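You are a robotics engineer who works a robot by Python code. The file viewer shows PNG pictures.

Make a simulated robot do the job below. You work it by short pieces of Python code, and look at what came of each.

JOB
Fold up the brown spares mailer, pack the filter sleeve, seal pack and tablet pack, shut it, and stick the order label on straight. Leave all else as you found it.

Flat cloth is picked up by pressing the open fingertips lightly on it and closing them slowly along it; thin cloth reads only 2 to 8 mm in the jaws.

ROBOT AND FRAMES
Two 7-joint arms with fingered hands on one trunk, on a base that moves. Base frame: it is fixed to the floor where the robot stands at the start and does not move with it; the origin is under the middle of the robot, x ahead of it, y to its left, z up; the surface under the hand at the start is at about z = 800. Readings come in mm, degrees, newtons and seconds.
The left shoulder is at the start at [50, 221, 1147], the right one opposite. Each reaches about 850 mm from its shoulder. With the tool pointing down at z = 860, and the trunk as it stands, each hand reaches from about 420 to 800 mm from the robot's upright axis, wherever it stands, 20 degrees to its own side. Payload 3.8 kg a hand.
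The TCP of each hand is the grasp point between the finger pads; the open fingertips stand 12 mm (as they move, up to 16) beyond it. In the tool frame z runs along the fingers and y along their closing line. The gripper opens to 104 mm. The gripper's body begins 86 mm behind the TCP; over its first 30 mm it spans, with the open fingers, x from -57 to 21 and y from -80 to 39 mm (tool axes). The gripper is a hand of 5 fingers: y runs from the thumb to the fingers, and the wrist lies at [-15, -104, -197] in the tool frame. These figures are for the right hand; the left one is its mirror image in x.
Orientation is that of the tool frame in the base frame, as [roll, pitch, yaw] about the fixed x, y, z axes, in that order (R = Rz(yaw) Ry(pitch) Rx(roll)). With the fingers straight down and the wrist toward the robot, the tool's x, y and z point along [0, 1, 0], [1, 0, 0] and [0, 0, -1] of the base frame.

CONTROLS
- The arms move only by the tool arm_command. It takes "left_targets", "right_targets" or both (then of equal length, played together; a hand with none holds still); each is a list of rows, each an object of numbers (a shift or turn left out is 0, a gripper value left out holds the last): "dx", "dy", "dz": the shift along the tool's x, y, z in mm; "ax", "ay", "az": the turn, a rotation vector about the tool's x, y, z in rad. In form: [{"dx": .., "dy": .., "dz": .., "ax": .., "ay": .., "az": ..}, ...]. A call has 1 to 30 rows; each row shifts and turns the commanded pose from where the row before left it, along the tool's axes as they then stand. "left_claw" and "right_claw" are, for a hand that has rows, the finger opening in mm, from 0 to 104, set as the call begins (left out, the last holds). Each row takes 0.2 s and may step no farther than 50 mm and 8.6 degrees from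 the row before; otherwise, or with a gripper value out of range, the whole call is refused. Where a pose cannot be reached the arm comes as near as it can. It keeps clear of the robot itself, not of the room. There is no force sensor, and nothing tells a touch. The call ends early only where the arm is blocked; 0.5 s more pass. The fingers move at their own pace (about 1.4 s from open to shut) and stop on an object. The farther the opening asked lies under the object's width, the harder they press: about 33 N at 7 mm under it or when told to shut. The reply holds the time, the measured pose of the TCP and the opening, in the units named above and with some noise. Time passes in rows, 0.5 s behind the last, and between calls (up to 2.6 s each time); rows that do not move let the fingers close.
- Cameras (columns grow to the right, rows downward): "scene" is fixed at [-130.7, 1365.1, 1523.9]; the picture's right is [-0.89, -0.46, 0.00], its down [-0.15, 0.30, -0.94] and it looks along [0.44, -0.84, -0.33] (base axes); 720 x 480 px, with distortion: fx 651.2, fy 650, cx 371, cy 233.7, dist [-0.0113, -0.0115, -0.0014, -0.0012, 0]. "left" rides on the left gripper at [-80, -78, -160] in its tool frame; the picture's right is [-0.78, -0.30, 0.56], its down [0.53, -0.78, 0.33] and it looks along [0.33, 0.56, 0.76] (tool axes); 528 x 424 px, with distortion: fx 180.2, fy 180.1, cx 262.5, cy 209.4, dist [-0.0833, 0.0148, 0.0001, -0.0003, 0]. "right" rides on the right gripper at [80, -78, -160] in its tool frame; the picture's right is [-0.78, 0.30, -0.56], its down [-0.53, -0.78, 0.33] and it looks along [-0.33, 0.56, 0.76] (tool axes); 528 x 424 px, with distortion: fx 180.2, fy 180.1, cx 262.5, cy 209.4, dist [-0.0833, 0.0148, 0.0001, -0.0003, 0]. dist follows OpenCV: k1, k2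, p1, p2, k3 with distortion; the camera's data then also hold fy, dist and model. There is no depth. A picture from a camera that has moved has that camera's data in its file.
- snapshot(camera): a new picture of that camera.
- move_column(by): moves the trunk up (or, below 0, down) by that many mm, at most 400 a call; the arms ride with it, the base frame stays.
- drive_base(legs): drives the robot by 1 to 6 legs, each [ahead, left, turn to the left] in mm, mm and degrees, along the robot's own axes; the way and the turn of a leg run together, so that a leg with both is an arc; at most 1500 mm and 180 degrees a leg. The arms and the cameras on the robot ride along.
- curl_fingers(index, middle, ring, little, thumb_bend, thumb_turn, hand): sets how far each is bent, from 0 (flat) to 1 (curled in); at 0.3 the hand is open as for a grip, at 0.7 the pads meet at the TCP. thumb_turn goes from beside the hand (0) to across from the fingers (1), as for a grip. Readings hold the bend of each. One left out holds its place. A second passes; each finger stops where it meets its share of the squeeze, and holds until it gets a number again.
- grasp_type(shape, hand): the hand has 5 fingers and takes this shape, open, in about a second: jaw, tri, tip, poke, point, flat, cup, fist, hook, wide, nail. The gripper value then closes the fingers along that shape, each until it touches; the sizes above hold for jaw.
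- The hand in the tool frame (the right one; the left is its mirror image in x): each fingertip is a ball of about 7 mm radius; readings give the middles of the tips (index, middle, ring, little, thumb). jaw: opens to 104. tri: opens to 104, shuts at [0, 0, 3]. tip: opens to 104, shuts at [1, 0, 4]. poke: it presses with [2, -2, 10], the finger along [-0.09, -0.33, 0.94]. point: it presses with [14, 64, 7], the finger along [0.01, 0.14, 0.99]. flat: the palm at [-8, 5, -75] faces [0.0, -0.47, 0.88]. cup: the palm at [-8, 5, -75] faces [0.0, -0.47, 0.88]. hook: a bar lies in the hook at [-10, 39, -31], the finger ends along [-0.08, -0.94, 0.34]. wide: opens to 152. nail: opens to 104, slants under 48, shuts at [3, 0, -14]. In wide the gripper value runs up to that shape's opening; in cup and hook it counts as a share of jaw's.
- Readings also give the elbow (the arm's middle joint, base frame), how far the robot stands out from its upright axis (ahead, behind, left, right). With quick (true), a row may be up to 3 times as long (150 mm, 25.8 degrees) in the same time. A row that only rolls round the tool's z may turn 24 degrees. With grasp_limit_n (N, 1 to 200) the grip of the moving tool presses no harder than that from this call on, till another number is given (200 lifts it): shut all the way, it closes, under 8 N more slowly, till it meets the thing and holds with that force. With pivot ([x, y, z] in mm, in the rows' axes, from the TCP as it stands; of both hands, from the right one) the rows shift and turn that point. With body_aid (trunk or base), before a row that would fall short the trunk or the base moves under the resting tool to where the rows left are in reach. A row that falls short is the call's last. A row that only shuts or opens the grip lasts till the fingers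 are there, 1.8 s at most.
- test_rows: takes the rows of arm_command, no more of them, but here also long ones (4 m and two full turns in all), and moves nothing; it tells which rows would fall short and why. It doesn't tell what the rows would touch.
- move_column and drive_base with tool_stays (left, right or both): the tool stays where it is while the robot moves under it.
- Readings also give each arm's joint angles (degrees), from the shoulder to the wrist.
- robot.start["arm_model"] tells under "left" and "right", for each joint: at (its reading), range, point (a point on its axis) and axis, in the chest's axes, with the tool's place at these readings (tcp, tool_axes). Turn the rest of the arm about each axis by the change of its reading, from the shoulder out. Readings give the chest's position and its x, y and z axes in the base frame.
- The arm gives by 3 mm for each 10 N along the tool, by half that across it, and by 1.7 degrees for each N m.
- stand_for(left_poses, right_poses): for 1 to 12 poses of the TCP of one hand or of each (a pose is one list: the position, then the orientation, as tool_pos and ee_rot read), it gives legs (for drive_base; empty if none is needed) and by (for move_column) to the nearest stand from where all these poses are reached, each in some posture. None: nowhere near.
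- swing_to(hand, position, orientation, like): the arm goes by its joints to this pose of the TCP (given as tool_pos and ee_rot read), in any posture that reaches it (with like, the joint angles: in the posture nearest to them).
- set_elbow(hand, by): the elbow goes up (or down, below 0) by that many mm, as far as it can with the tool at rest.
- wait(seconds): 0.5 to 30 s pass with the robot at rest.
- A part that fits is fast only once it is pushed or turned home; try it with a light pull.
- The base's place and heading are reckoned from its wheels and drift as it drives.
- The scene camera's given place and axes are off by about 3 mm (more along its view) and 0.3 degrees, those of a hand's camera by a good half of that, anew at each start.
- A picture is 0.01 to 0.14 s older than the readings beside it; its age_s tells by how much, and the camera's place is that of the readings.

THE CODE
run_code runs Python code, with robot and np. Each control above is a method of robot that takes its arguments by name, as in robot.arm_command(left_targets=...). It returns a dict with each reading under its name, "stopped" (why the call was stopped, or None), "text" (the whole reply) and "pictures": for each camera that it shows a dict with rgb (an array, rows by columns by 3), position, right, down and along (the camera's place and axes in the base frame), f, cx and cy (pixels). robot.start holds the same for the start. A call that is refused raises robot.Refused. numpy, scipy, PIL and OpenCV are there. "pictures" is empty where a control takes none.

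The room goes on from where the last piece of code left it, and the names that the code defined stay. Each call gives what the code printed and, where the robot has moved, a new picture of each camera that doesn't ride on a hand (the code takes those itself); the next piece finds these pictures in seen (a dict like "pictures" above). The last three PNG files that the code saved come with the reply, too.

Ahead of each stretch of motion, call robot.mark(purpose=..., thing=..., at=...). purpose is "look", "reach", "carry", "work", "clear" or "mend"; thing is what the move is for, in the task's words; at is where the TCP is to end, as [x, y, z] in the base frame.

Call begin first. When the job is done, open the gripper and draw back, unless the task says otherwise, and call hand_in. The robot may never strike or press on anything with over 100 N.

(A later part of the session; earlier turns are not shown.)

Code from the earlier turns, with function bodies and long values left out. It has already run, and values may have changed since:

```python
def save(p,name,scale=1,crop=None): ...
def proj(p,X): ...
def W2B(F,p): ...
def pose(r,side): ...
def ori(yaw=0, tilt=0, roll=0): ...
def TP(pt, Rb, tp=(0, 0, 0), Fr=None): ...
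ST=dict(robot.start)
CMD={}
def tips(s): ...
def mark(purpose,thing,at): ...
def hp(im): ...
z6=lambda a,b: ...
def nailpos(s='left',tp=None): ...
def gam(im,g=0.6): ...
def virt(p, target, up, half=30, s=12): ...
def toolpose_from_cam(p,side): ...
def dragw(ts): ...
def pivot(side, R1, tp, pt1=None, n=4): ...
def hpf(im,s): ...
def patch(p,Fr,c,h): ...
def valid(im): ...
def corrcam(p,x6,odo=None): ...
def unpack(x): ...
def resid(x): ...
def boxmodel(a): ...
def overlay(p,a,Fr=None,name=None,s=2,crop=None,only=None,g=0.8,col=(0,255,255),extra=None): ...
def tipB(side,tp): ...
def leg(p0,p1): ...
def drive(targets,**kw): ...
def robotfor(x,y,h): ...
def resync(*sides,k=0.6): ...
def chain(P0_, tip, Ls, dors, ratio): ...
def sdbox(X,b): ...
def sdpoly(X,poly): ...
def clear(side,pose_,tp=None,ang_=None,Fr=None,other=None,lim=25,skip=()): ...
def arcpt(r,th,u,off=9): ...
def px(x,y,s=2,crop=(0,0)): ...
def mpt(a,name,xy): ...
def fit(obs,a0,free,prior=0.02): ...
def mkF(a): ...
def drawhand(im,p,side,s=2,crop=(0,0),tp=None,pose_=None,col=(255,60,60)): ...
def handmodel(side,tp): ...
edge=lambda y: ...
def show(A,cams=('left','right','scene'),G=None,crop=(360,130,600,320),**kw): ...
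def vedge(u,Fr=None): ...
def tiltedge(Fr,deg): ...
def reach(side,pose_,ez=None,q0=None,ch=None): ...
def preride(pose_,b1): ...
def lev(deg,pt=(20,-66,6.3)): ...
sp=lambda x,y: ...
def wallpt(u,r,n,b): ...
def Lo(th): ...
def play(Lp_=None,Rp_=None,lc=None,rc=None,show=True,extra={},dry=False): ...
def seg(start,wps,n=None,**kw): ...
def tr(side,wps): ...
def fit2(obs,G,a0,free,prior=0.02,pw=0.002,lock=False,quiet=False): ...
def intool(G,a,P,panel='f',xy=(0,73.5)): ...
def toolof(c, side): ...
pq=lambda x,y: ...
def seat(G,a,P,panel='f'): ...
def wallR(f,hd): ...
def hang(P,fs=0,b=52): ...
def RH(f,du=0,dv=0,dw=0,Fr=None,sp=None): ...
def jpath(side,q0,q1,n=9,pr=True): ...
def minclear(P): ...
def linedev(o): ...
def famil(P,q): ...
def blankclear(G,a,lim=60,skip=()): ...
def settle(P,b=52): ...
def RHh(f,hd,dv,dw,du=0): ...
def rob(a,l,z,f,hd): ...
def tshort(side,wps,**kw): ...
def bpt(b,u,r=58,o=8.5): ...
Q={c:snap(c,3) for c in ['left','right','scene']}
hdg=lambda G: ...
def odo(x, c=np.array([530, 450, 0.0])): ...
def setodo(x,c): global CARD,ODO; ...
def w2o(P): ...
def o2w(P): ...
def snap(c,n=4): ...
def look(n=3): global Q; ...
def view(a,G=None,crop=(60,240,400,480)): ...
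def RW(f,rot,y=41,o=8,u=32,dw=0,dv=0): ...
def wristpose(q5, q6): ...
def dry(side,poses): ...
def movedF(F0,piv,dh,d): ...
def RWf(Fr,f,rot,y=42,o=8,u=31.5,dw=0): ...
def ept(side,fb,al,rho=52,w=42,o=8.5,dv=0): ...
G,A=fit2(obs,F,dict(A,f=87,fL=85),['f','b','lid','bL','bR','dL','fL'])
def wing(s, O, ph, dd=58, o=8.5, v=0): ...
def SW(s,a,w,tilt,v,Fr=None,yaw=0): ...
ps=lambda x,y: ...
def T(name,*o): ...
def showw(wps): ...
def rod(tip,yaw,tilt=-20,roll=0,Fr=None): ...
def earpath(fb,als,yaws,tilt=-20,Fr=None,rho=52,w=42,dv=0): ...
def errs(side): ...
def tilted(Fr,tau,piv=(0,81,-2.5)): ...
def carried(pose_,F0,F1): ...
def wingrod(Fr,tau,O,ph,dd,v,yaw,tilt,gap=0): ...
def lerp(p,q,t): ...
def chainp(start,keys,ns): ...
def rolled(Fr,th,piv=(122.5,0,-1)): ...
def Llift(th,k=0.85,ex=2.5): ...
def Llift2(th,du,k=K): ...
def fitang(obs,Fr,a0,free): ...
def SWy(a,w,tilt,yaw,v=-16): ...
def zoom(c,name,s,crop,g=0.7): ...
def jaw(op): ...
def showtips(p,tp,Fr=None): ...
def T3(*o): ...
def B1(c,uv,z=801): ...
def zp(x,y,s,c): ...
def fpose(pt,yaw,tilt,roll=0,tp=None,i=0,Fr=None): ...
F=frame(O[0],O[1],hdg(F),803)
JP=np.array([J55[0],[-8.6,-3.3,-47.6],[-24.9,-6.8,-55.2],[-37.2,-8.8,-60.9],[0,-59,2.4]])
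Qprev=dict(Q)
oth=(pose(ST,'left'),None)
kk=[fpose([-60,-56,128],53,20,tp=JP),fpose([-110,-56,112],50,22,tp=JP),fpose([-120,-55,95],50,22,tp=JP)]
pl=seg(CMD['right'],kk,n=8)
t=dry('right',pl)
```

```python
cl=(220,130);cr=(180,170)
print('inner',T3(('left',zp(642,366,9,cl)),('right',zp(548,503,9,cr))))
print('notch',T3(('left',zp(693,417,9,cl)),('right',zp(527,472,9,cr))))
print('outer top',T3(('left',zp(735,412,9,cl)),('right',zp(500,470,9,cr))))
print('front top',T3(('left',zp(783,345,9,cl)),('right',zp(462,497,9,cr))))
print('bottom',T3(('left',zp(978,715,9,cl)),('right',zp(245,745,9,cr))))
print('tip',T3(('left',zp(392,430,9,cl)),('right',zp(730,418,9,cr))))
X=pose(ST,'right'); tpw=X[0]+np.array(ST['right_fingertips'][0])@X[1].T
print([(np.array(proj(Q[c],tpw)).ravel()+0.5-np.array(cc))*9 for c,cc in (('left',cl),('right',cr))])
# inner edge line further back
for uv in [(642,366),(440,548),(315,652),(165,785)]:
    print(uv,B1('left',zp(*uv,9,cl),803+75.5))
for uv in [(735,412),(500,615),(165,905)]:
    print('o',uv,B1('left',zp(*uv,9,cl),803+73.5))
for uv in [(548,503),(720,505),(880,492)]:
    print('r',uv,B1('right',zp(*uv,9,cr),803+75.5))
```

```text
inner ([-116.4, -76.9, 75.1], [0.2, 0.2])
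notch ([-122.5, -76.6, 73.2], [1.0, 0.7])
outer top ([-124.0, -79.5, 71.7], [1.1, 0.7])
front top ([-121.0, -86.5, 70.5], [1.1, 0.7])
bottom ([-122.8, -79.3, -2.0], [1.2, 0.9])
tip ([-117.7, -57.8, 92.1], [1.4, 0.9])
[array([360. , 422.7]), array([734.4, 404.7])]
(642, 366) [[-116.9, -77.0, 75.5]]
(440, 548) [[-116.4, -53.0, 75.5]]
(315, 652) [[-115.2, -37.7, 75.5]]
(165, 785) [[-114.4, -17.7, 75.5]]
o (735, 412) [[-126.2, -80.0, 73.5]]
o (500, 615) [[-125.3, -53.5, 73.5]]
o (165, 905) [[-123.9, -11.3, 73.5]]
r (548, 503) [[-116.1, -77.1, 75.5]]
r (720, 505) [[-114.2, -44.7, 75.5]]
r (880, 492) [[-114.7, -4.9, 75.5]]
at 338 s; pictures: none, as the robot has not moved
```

```python
Q0=dict(Q)
k1=fpose([-119,-55,87],50,22,tp=JP); k2=fpose([-119,-55,80.5],50,22,tp=JP); k3=fpose([-119,-55,73.5],50,22,tp=JP)
mark('work','top of the left side wall (press tabs home)',k3[0])
play(None,chainp(CMD['right'],[k1,k2],[1,2])); print(tips('right')[0],ST['right_fingertips'][0],tips('left')[[0,1,4]])
look(8); Q1=dict(Q)
if tips('right')[0][0]<-114.5:
    play(None,chainp(CMD['right'],[k3],[2])); print(tips('right')[0],ST['right_fingertips'][0],tips('left')[[0,1,4]])
look(8)
save(np.hstack([gam(q['left']['rgb'],0.6)[155:200,275:315] for q in (Q0,Q1,Q)]),'a.png',14)
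save(np.hstack([gam(q['right']['rgb'],0.6)[205:265,222:272] for q in (Q0,Q1,Q)]),'b.png',11)
```

```text
left box [-120.9   -7.3   25.6] err [0.8 0.4 1.6] aerr [-0.  -0.1 -0.1] w 11.3 elbow [239.3, 817.3, 1075.3] q [ 79.  47. -82.  81. 117. -74. -84.]
right box [-85.3 -74.3  72.7] err [ 3.8 -1.9  1.9] aerr [ 0.1 -0.2  0.2] w 79.9 elbow [373.4, 104.5, 961.0] q [ 56.  23. -76. 119.  10. -62.  51.]
[-114.7  -57.3   81.1] [5.7, 34.2, 4.7] [[-110.   -14.7   22.7]
 [-108.5    0.5   22.9]
 [-128.6   -6.3   24.5]]
left box [-121.4   -7.5   25.1] err [0.3 0.2 1.1] aerr [ 0.1  0.1 -0.1] w 10.7 elbow [238.4, 814.9, 1075.3] q [ 79.  47. -82.  80. 117. -74. -84.]
right box [-88.2 -76.2  70.6] err [ 0.9 -3.8  6.8] aerr [ 0.4  0.7 -0.1] w 82.2 elbow [372.8, 101.5, 959.9] q [ 55.  23. -76. 119.   8. -61.  52.]
[-120.4  -56.8   81.6] [6.0, 38.5, 4.3] [[-111.7  -14.    21.9]
 [-109.1    0.3   22.4]
 [-129.3   -6.3   22.8]]
at 340 s; pictures: scene, a.png, b.png
```

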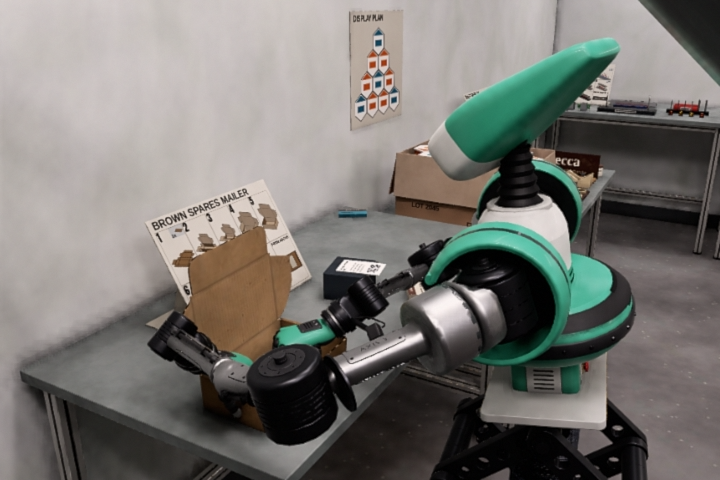

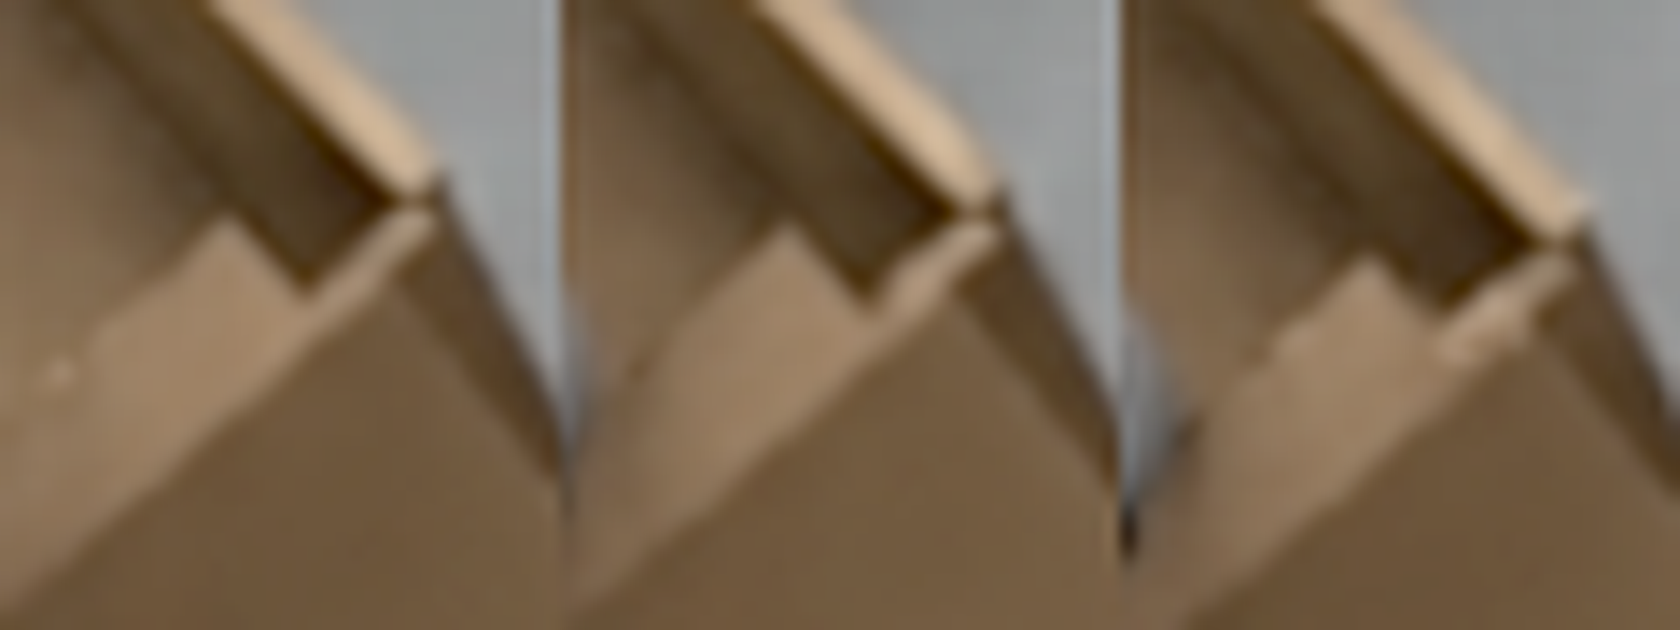

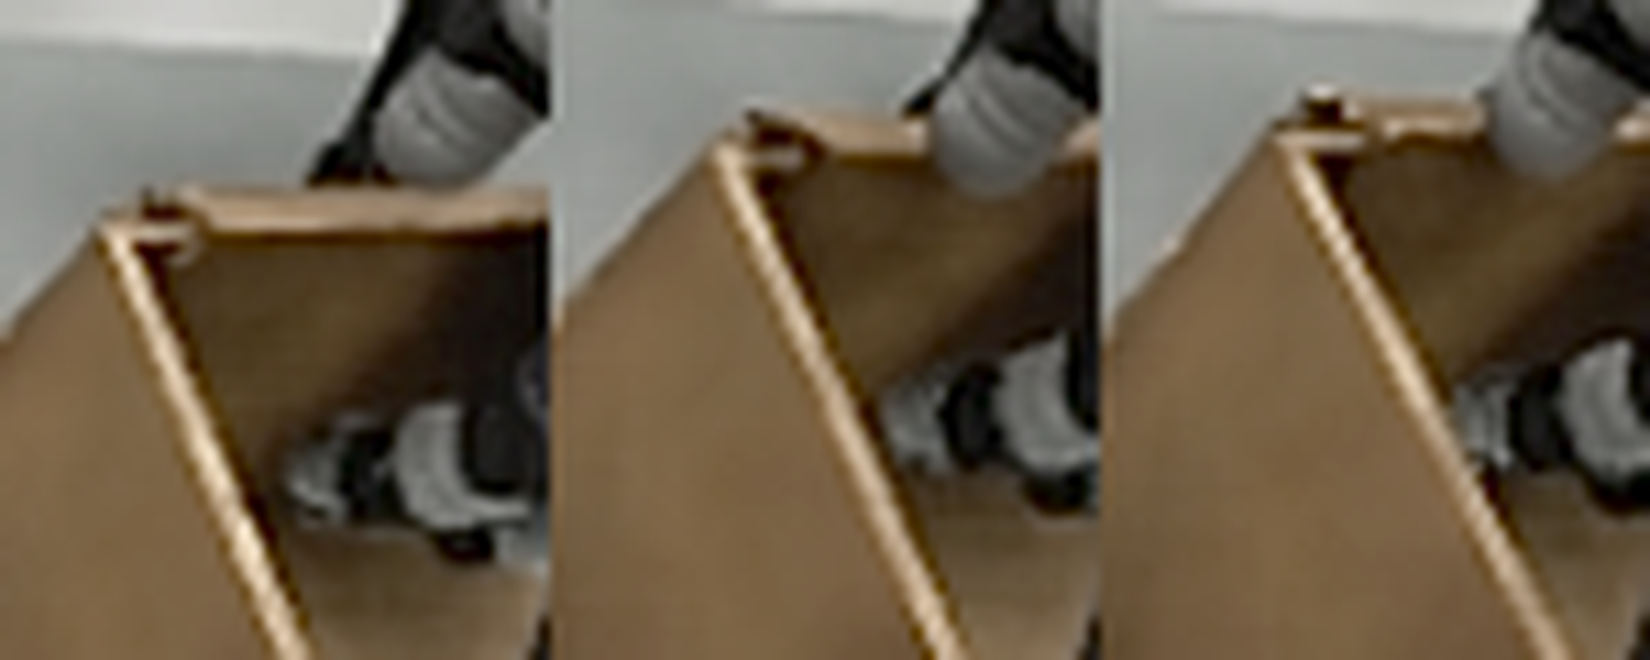

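```python
Q0=dict(Q)
mark('work','left inner wall of the mailer (press tabs home)',CMD['left'][0])
play([CMD['left']]*4,None,lc=0,extra=dict(grasp_limit_n=200)); print(tips('right')[0],tips('left')[[0,1,2,4]])
look(8); Q1=dict(Q)
play([CMD['left']]*4,None,lc=24); print(tips('right')[0],tips('left')[[0,1,2,4]])
look(8)
save(np.hstack([gam(q['left']['rgb'],0.6)[155:200,275:315] for q in (Q0,Q1,Q)]),'a.png',14)
save(np.hstack([gam(q['right']['rgb'],0.5)[205:275,222:282] for q in (Q0,Q1,Q)]),'b.png',9)
```

```text
left box [-122.3   -7.3   25.7] err [-0.6  0.5  1.7] aerr [0.2 0.2 0. ] w 8.2 elbow [239.4, 818.8, 1074.5] q [ 79.  47. -82.  81. 117. -74. -84.]
right box [-88.5 -76.6  69.6] err [ 0.6 -4.2  5.8] aerr [0.2 0.7 0.1] w 84.0 elbow [369.8, 103.7, 957.0] q [ 55.  23. -76. 119.   8. -61.  52.]
[-121.5  -58.3   81.5] [[-114.4  -18.5   23. ]
 [-111.1    1.1   23.5]
 [-109.9   18.3   26.4]
 [-130.1   -7.6   23.8]]
left box [-122.4   -7.9   24. ] err [-0.8 -0.1  0. ] aerr [-0.  -0.  -0.2] w 21.9 elbow [239.1, 817.3, 1070.7] q [ 78.  47. -82.  81. 117. -74. -84.]
right box [-88.9 -75.8  69.3] err [ 0.3 -3.4  5.5] aerr [0.2 0.7 0. ] w 85.3 elbow [373.9, 103.8, 958.5] q [ 55.  23. -76. 119.   8. -61.  52.]
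[-123.7  -55.2   82.3] [[-105.6  -17.    20.2]
 [-102.4    0.3   21. ]
 [ -97.5   15.    23.7]
 [-141.6   -4.4   20. ]]
at 343 s; pictures: scene, a.png, b.png
```

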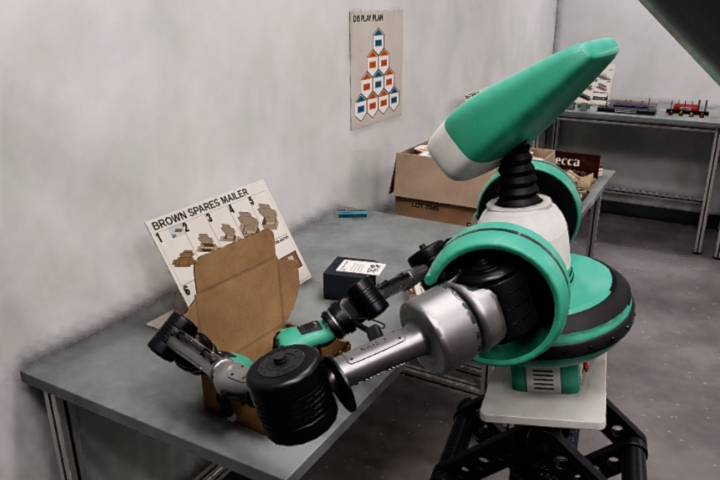

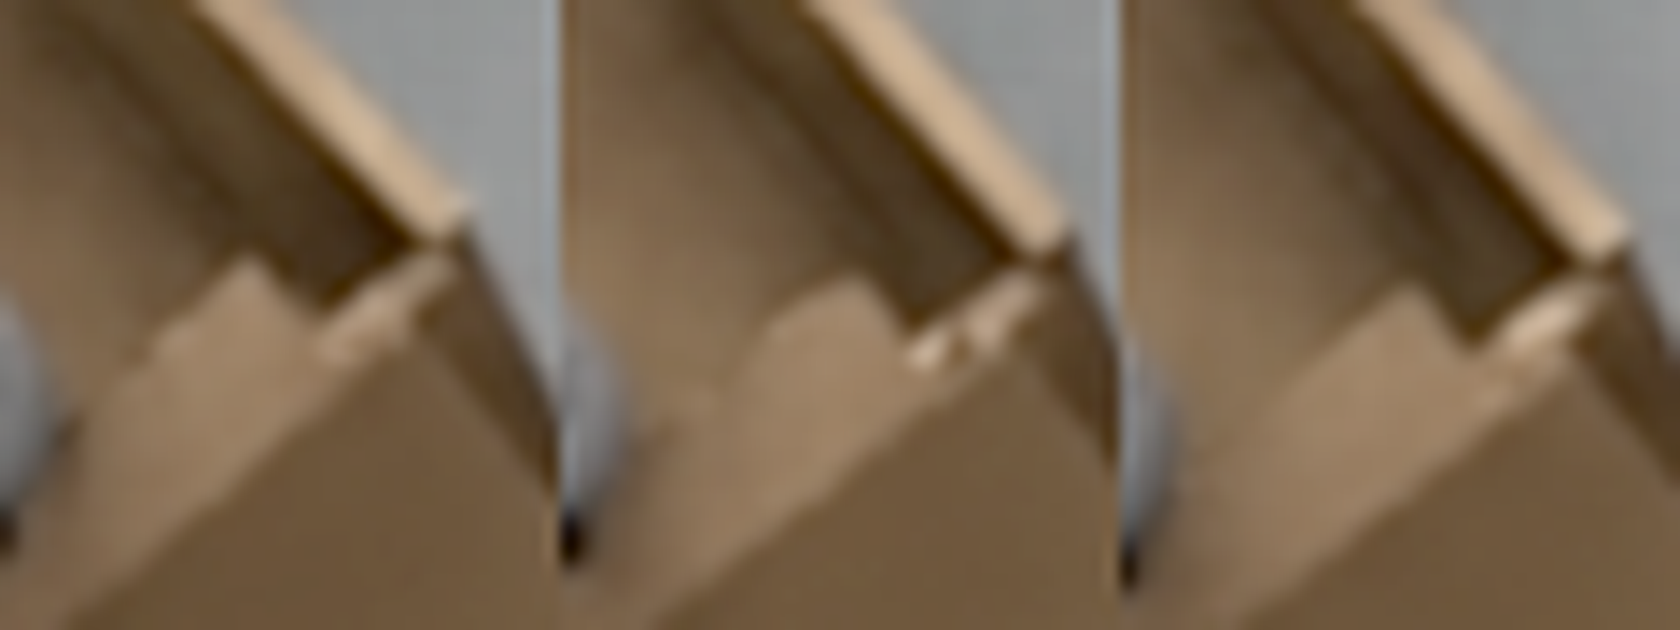

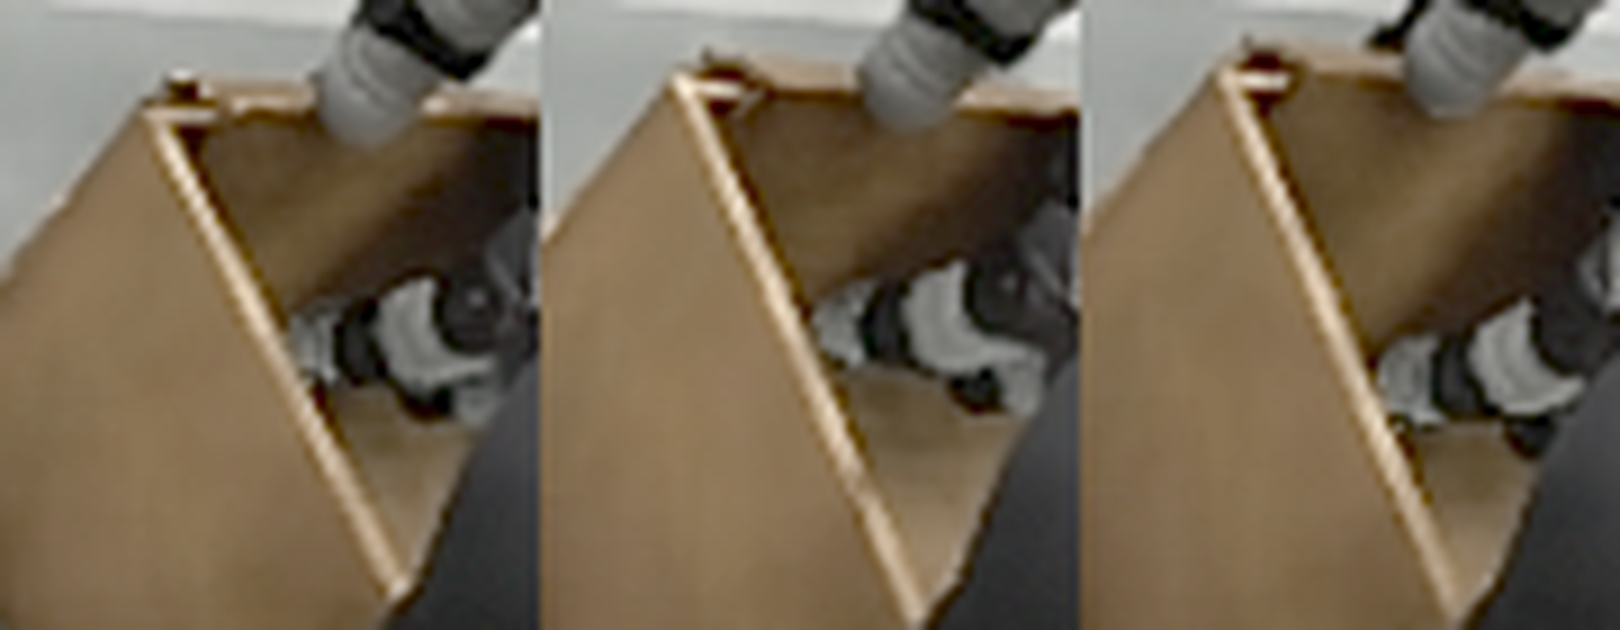

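```python
Q0=dict(Q)
k4=fpose([-120.5,-54,83],50,22,tp=JP);k5=fpose([-120.5,-54,90],50,22,tp=JP)
mark('clear','top of the left side wall',k5[0])
play(None,chainp(CMD['right'],[k4,k5],[5,1])); print(tips('right')[0],tips('left')[[0,1,2,4]])
look(8)
save(np.hstack([gam(q['left']['rgb'],0.6)[140:260,225:345] for q in (Q0,Q)]),'a.png',7)
save(np.hstack([gam(q['right']['rgb'],0.5)[200:290,195:285] for q in (Q0,Q)]),'b.png',9)
```

```text
left box [-122.6   -6.9   23.6] err [-0.9  0.9 -0.4] aerr [-0.  -0.  -0.2] w 25.3 elbow [239.1, 817.3, 1070.7] q [ 78.  47. -82.  81. 117. -74. -84.]
right box [-87.7 -73.8  80.6] err [ 2.9 -2.4  0.3] aerr [-0.5 -0.3 -0.2] w 83.8 elbow [377.8, 109.4, 964.1] q [ 56.  23. -75. 119.  11. -64.  51.]
[-120.9  -54.5   91.1] [[-105.4  -16.    20.7]
 [-102.     0.9   21.7]
 [ -97.7   16.    23.3]
 [-143.2   -2.6   20.3]]
at 344 s; pictures: scene, a.png, b.png
```

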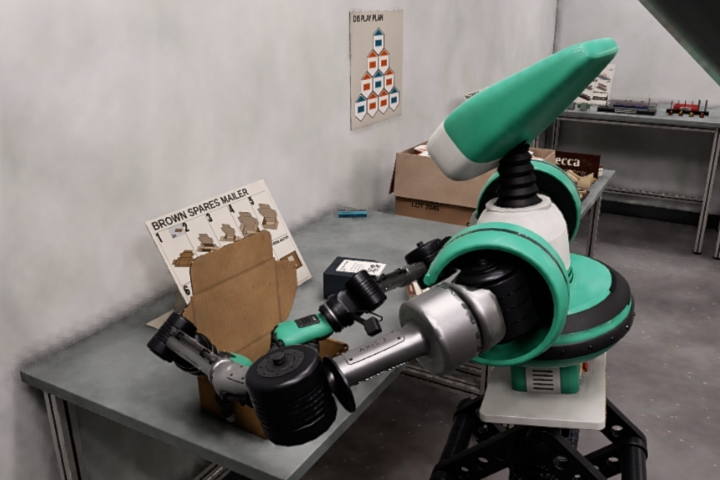

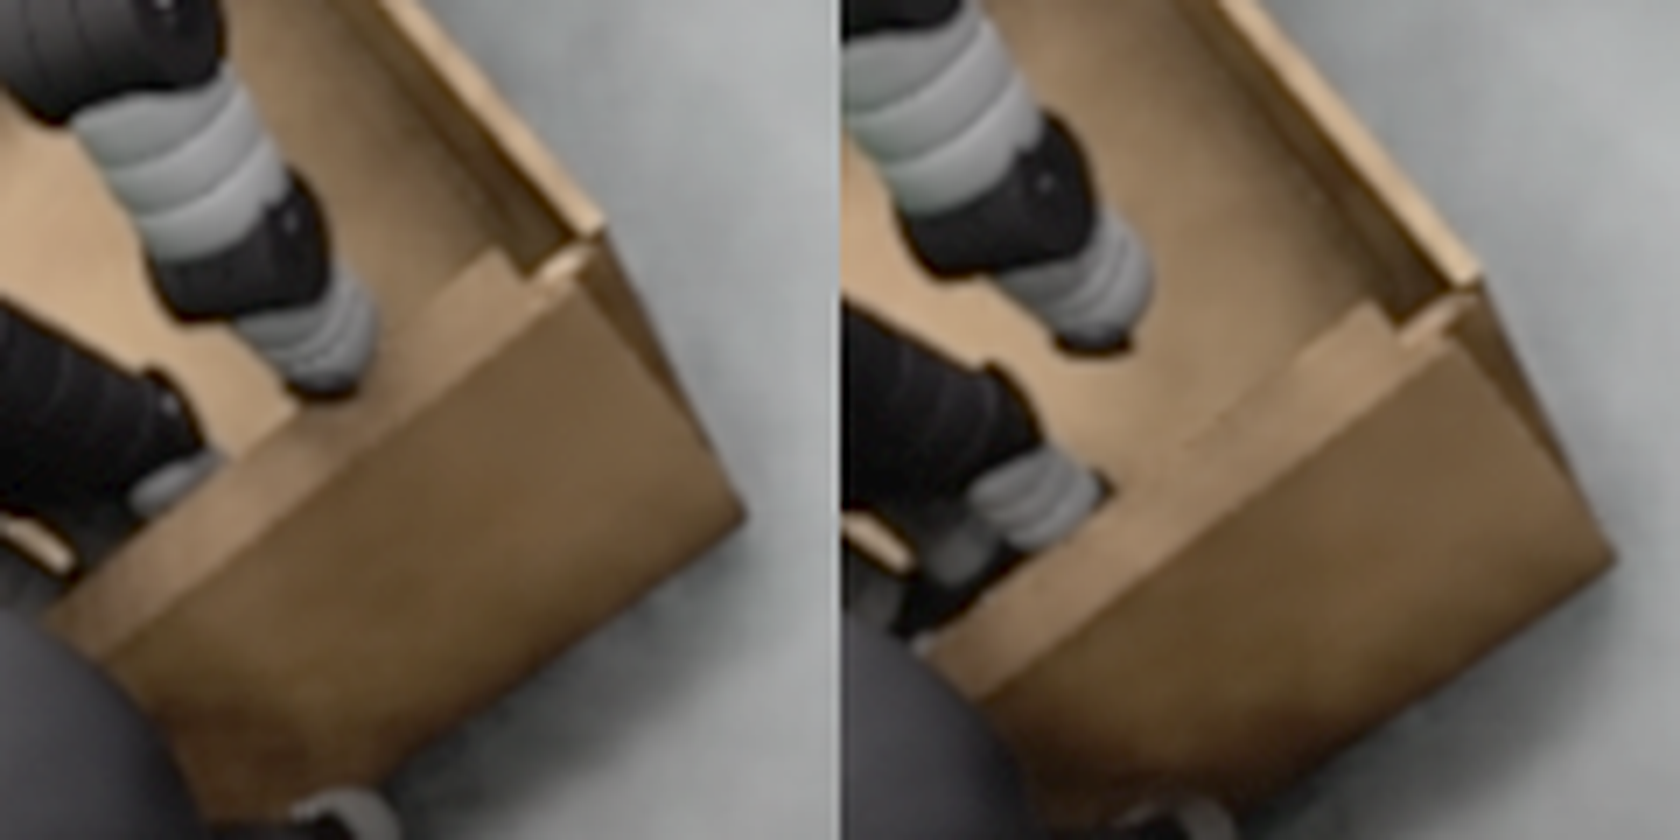

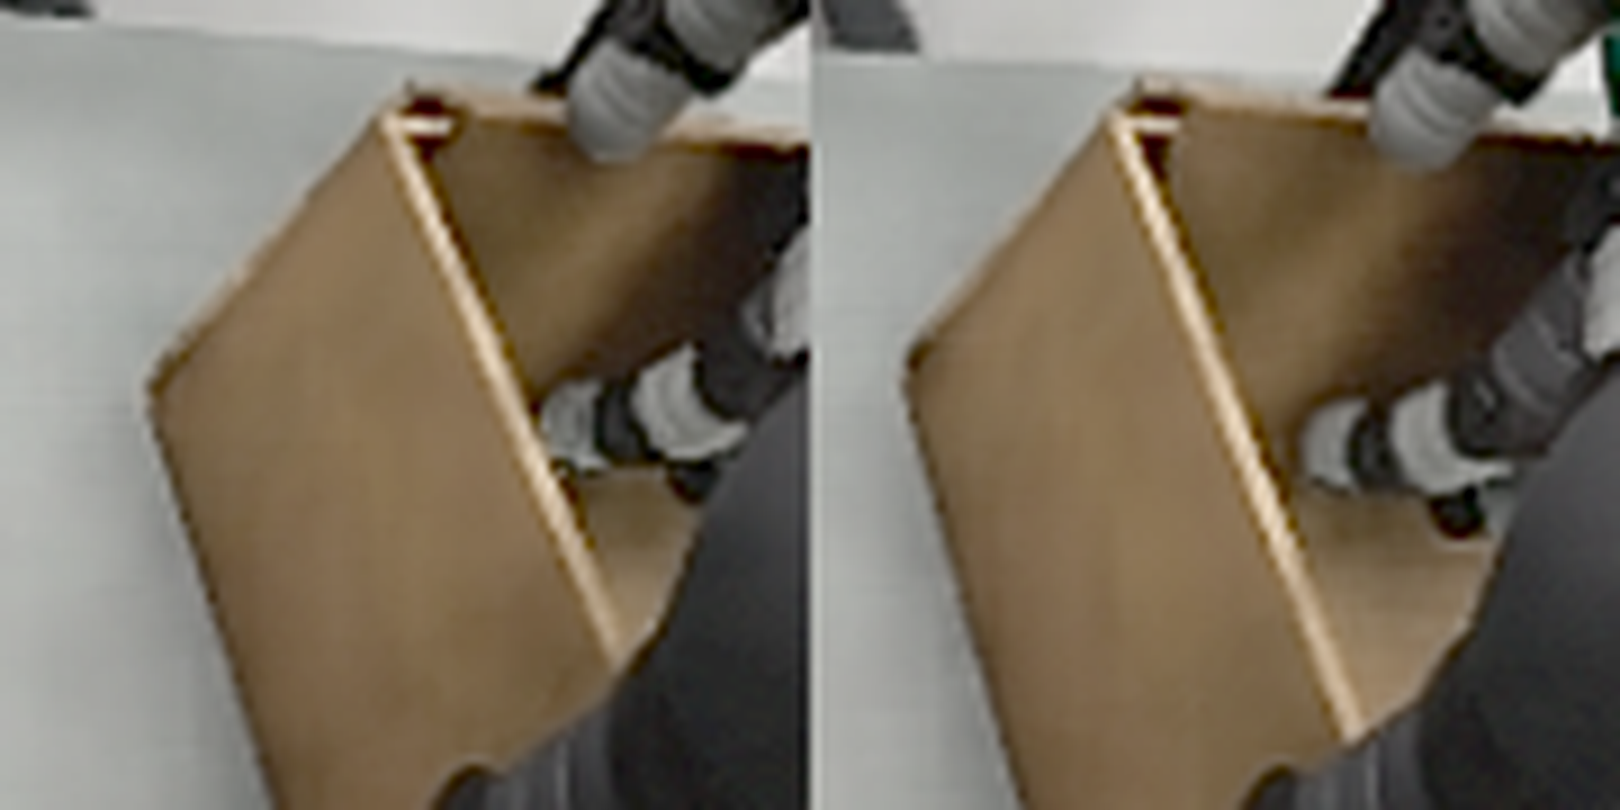

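```python
JK=np.array([[2,-2,3.4],[-8.6,-3.3,-47.6],[-24.9,-6.8,-55.2],[-37.2,-8.8,-60.9],[6.7,-1.1,-41.4]])
fd=np.array([-0.09,-0.33,0.94])
for roll in (-5,0,5):
    print(roll,np.round(ori(50,19,roll)@fd*100))
tL=TP([-121.5,-8,23.5],ori(-90-5,2))
for y in (40,50,60):
    p=fpose([-117,-55,81],y,19,roll=5,tp=JK)
    print(y,clear('right',p,JK,A,other=(tL,None),lim=25,skip=('fL','sL','iL')),reach('right',p))
hv=fpose([-112,-58,135],50,19,roll=5,tp=JK)
print(clear('right',hv,None,A,other=(tL,None),lim=25))
pl=seg(CMD['right'],[fpose([-120.5,-54,125],50,21,tp=JP),hv],n=4)
for p in pl: print(clear('right',p,None,A,other=(tL,None),lim=25))
print(dry('right',pl))
```

```text
-5 [ 12.  13. -98.]
0 [   6.    7. -100.]
5 [   1.   -0. -100.]
40 f:thumb 23,index 24 | rL:index -1,thumb 24 | otherhand:middle -7,ring -6,little 6 q [ 58  14 -74 111  11 -70  59] e 0/0 el [381. 151. 964.]
50 f:index 24,thumb 24 | rL:index -1 | otherhand:ring -10,middle -7,little 2 q [ 57  17 -71 111  19 -61  47] e 0/0 el [381. 135. 964.]
60 f:index 24 | rL:index -1 | otherhand:ring -12,middle -6,little -1 q [ 57  19 -68 108  31 -54  32] e 0/0 el [380. 127. 964.]
otherhand:index 6
f:thumb 9 | fL:index 23 | sL:index 21 | rL:index 21 | iL:index 23 | otherhand:index 13
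f:thumb 18 | otherhand:index 15
otherhand:index 8
otherhand:index 6
every row is in reach
at 344 s; pictures: scene
```

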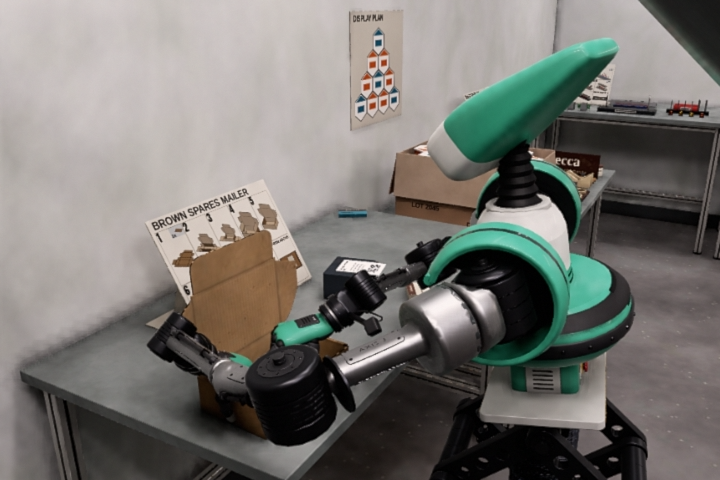

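```python
tL=TP([-121.5,-7,23.5],ori(-90-5,2))
hv=fpose([-118,-55,93],50,22,tp=JP)
mark('mend','left inner wall of the mailer',tL[0])
play(chainp(CMD['left'],[tL,tL],[3,4]),chainp(CMD['right'],[hv],[2]),lc=0,extra=dict(grasp_limit_n=16))
print(tips('left'),tips('right')[0])
look(8); zoom('left','a.png',9,(220,130,350,260),0.6); zoom('right','b.png',9,(180,170,310,300),0.6)
```

```text
left box [-120.    -6.4   23.2] err [ 1.5  0.6 -0.3] aerr [-0.2 -0.1  0. ] w 9.5 elbow [233.2, 822.6, 1073.9] q [ 78.  49. -81.  83. 116. -71. -79.]
right box [-84.6 -72.1  83.8] err [3.5 0.3 0.5] aerr [-0.5 -0.3 -0.2] w 83.8 elbow [377.8, 105.9, 963.5] q [ 57.  23. -75. 120.  12. -64.  51.]
[[-109.3  -14.    20.2]
 [-108.9    4.4   20.1]
 [-108.9   19.8   24.1]
 [-107.2   35.9   36. ]
 [-128.9   -5.5   21.8]] [-117.9  -52.7   94.3]
at 347 s; pictures: scene, a.png, b.png
```

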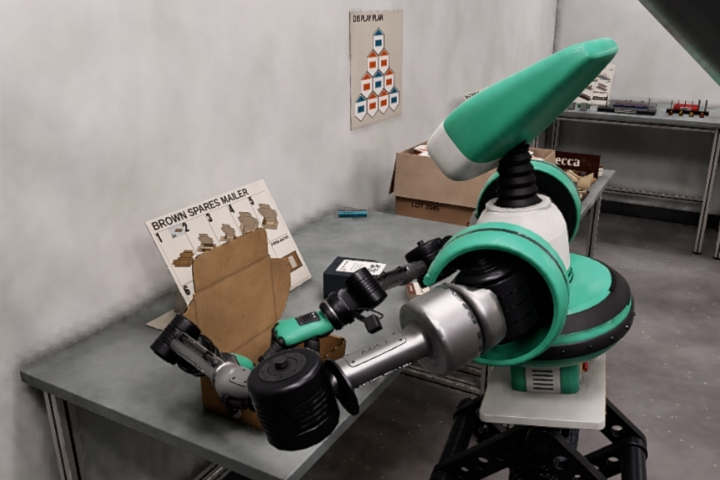

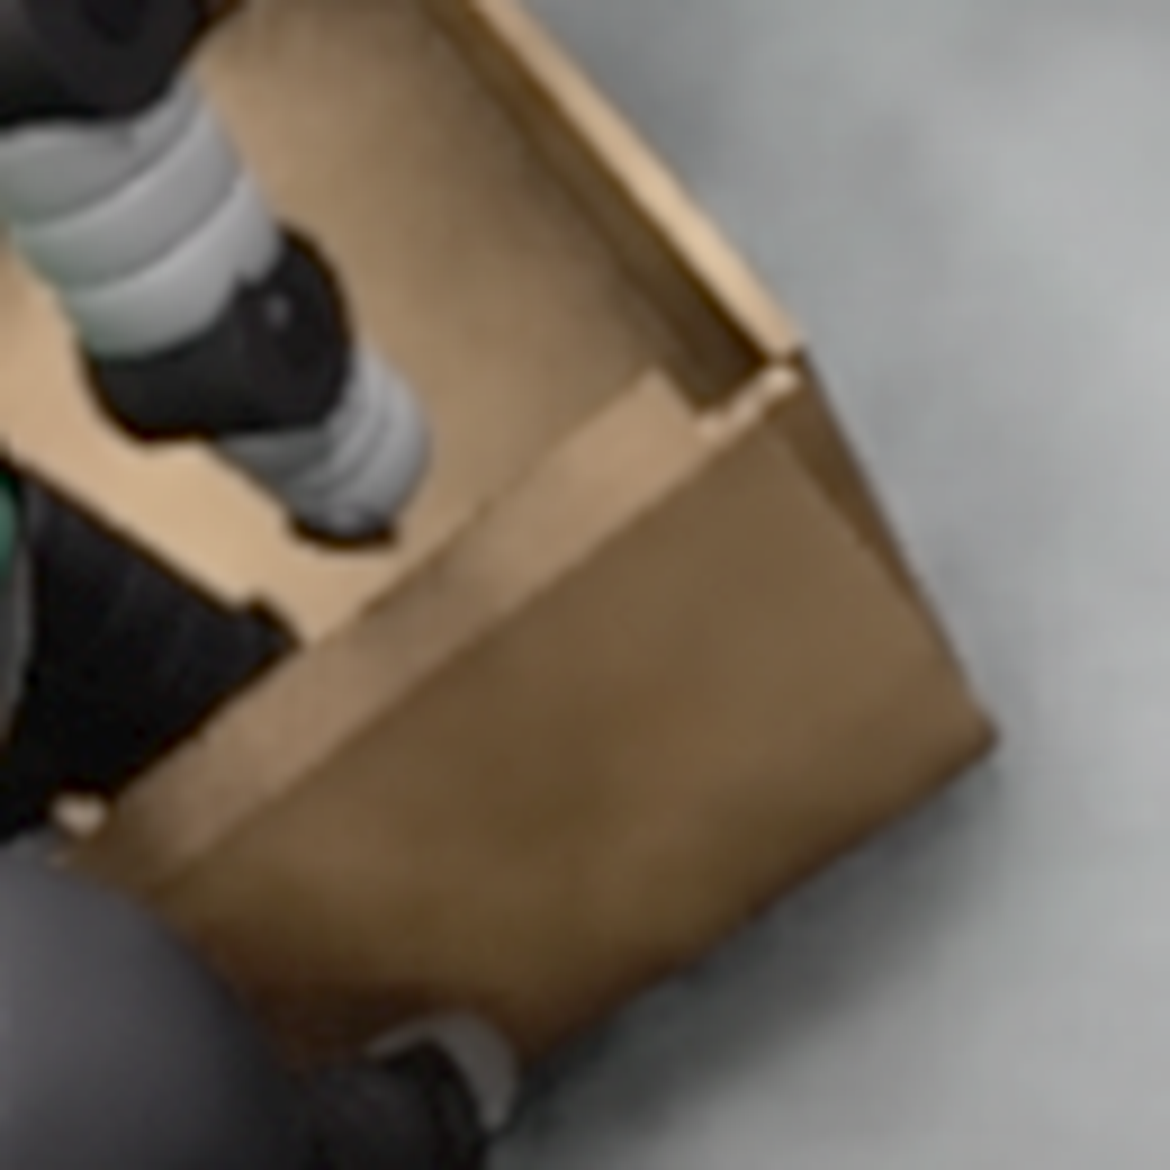

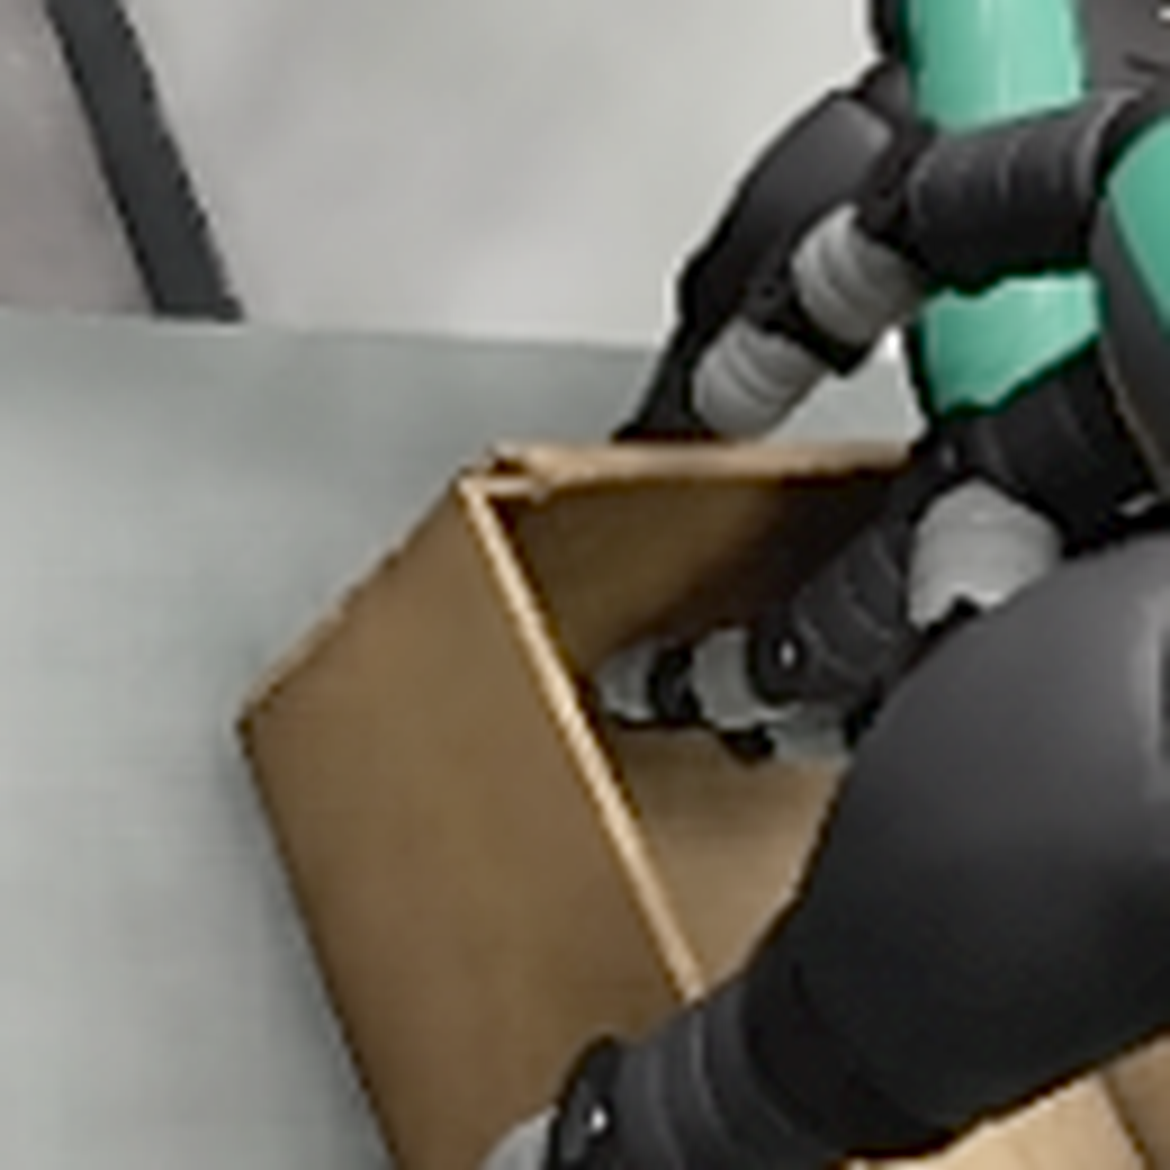

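```python
cl=(220,130);cr=(180,170)
print('inner',T3(('left',zp(657,370,9,cl)),('right',zp(548,482,9,cr))))
print('notch',T3(('left',zp(702,422,9,cl)),('right',zp(520,448,9,cr))))
print('outer top',T3(('left',zp(755,418,9,cl)),('right',zp(495,445,9,cr))))
print('front top',T3(('left',zp(805,350,9,cl)),('right',zp(460,478,9,cr))))
print('bottom',T3(('left',zp(1000,738,9,cl)),('right',zp(238,728,9,cr))))
X=pose(ST,'right'); tpw=X[0]+np.array(ST['right_fingertips'][0])@X[1].T
print([(np.array(proj(Q[c],tpw)).ravel()+0.5-np.array(cc))*9 for c,cc in (('left',cl),('right',cr))])
for uv in [(657,370),(480,512),(315,643),(150,778)]: print(uv,B1('left',zp(*uv,9,cl),803+75.3))
for uv in [(755,418),(500,615),(160,890)]: print('o',uv,B1('left',zp(*uv,9,cl),803+71.7))
mir=np.array([-1,1,1])
JL30=jaw(30)*mir
def lpose(pt,yaw,tilt,roll=0,tp=None,i=1): return TP(pt,ori(yaw,tilt,roll),(JL30 if tp is None else tp)[i])
Rp=fpose([-118,-55,78],50,22,tp=JP)
for nm,p in [('mid',lpose([-99,8,55],-93,6)),('up',lpose([-101,14,88],-92,12)),('top',lpose([-113,16,82],-92,16,roll=0)),('top+',lpose([-113,16,82],-92,16,roll=5)),('top-',lpose([-113,16,82],-92,16,roll=-5))]:
    print(nm,clear('left',p,JL30,A,other=(Rp,JP),lim=25),np.round(W2B(F,p[0]+JL30@p[1].T),1).tolist(),reach('left',p))
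```

```text
inner ([-114.8, -75.7, 77.2], [0.6, 0.4])
notch ([-121.1, -76.1, 75.7], [0.5, 0.3])
outer top ([-122.7, -79.2, 74.4], [1.2, 0.8])
front top ([-119.0, -85.7, 72.8], [1.2, 0.8])
bottom ([-121.8, -78.6, -0.0], [1.1, 0.8])
[array([337.2, 470.4]), array([734.3, 383.6])]
(657, 370) [[-113.4, -76.0, 75.3]]
(480, 512) [[-113.2, -56.6, 75.3]]
(315, 643) [[-112.7, -37.3, 75.3]]
(150, 778) [[-112.6, -16.1, 75.3]]
o (755, 418) [[-121.2, -79.8, 71.7]]
o (500, 615) [[-120.8, -52.7, 71.7]]
o (160, 890) [[-121.2, -11.0, 71.7]]
mid fL:index 12,thumb 18,middle 20 | bL:middle 13,ring 14,little 15 | dL:palm 12,flange 21 | sL:index 14,middle 14,thumb 15 | rL:little 9,index 14,ring 15 | iL:index 7,middle 7,ring 9 | otherhand:index 22 [[-99.9, -9.1, 54.8], [-99.0, 8.0, 55.0], [-97.7, 24.8, 58.5], [-97.3, 39.8, 70.9], [-144.6, -0.4, 50.8]] q [ 77  50 -76  83 118 -73 -78] e 0/0 el [ 227.  826. 1074.]
up fL:index 24 | bL:ring 21,middle 23,thumb 24 | dL:palm 9,little 23 | sL:thumb 16,index 17,middle 17 | rL:index 11,middle 12,ring 15 | iL:index 11,middle 12,ring 15 [[-101.6, -3.1, 87.8], [-101.0, 14.0, 88.0], [-100.4, 30.8, 91.5], [-101.5, 45.9, 103.9], [-145.7, 4.8, 79.1]] q [ 76  50 -71  81 124 -76 -79] e 0/0 el [ 224.  828. 1074.]
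top fL:index 14 | bL:ring 9,middle 11,index 17 | dL:palm 6,little 16 | sL:index 4,middle 4,ring 7 | rL:index 0,middle 1,ring 4 | iL:index 0,middle 1,ring 4 [[-113.5, -1.1, 81.8], [-113.0, 16.0, 82.0], [-112.6, 32.8, 85.5], [-114.6, 47.9, 97.7], [-157.0, 6.7, 70.0]] q [ 76  51 -74  77 130 -77 -85] e 0/0 el [ 222.  829. 1074.]
top+ fL:index 13 | bL:ring 10,middle 11,index 16 | dL:palm 14,little 23 | sL:index 2,middle 4,ring 8 | rL:index -1,middle 1,ring 6 | iL:index -1,middle 1,ring 6 [[-113.5, -1.0, 80.3], [-113.0, 16.0, 82.0], [-112.6, 32.5, 86.9], [-114.6, 46.4, 100.4], [-156.9, 7.8, 69.1]] q [ 75  53 -73  81 129 -72 -88] e 0/0 el [ 210.  836. 1074.]
top- fL:index 15 | bL:ring 8,middle 11,little 17 | lid:little 22,palm 24 | dL:palm -2,little 9 | sL:middle 4,index 5,ring 6 | rL:middle 1,index 2,ring 3 | iL:middle 1,index 2,ring 3 [[-113.5, -1.0, 83.3], [-113.0, 16.0, 82.0], [-112.6, 33.1, 84.0], [-114.5, 49.1, 94.9], [-157.0, 5.7, 71.0]] q [ 77  48 -74  72 130 -81 -82] e 0/0 el [ 235.  820. 1074.]
at 347 s; pictures: none, as the robot has not moved
```

```python
k1=fpose([-115.5,-56,87],50,22,tp=JP); k3=fpose([-115.5,-56,74.5],50,22,tp=JP)
mark('work','top of the left side wall (press tabs home)',k3[0])
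play(None,chainp(CMD['right'],[k1,k3],[1,3])); print(tips('right')[0],ST['right_fingertips'][0])
t0=tips('right')[0]
if 78<t0[2]<85:
    play([CMD['left']]*3,None,lc=30); print(tips('right')[0],tips('left')[[0,1,4]])
    kk=[lpose([-98,2,55],-93,6),lpose([-100,6,86],-92,12),lpose([-112,6,92],-91,16)]
    pl=seg(CMD['left'],kk,n=5)
    oth=(pose(ST,'right'),None)
    for p in pl: print(clear('left',p,JL30,A,other=oth,lim=15,skip=('fL','bL','sL')))
    print(dry('left',pl))
look(8); zoom('left','a.png',9,(220,130,350,260),0.6); zoom('right','b.png',9,(180,170,310,300),0.6)
```

```text
left box [-120.7   -6.5   21.7] err [ 0.8  0.5 -1.8] aerr [-0.  -0.  -0.1] w 9.0 elbow [233.2, 822.6, 1073.9] q [ 78.  49. -81.  83. 116. -71. -79.]
right box [-82.7 -74.6  68.9] err [ 2.9 -1.2  4.1] aerr [-0.1  0.3 -0.2] w 85.8 elbow [370.2, 100.1, 960.5] q [ 54.  24. -76. 119.   9. -61.  51.]
[-116.8  -54.7   83.5] [6.9, 41.5, 1.2]
left box [-120.    -7.2   24.3] err [ 1.5 -0.2  0.8] aerr [-0.  -0.2  0. ] w 30.4 elbow [229.4, 821.2, 1073.8] q [ 78.  49. -81.  83. 116. -71. -79.]
right box [-83.2 -73.6  67.2] err [ 2.4 -0.3  2.4] aerr [ 0.1  0.2 -0.1] w 87.2 elbow [371.1, 100.6, 957.0] q [ 54.  24. -76. 119.   9. -61.  51.]
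[-119.2  -52.8   81.7] [[ -98.5  -14.9   21. ]
 [ -96.5    1.7   21.2]
 [-142.5   -5.8   20.4]]
iL:index 7,middle 8,ring 10
rL:little 10,index 15 | iL:index 8,middle 8,ring 10
rL:index 7,middle 7,ring 9 | iL:index 7,middle 7,ring 9
rL:index 9,middle 10,ring 13 | iL:index 9,middle 10,ring 13
rL:index 10,middle 11,ring 14 | iL:index 10,middle 11,ring 14
every row is in reach
at 350 s; pictures: scene, a.png, b.png
```

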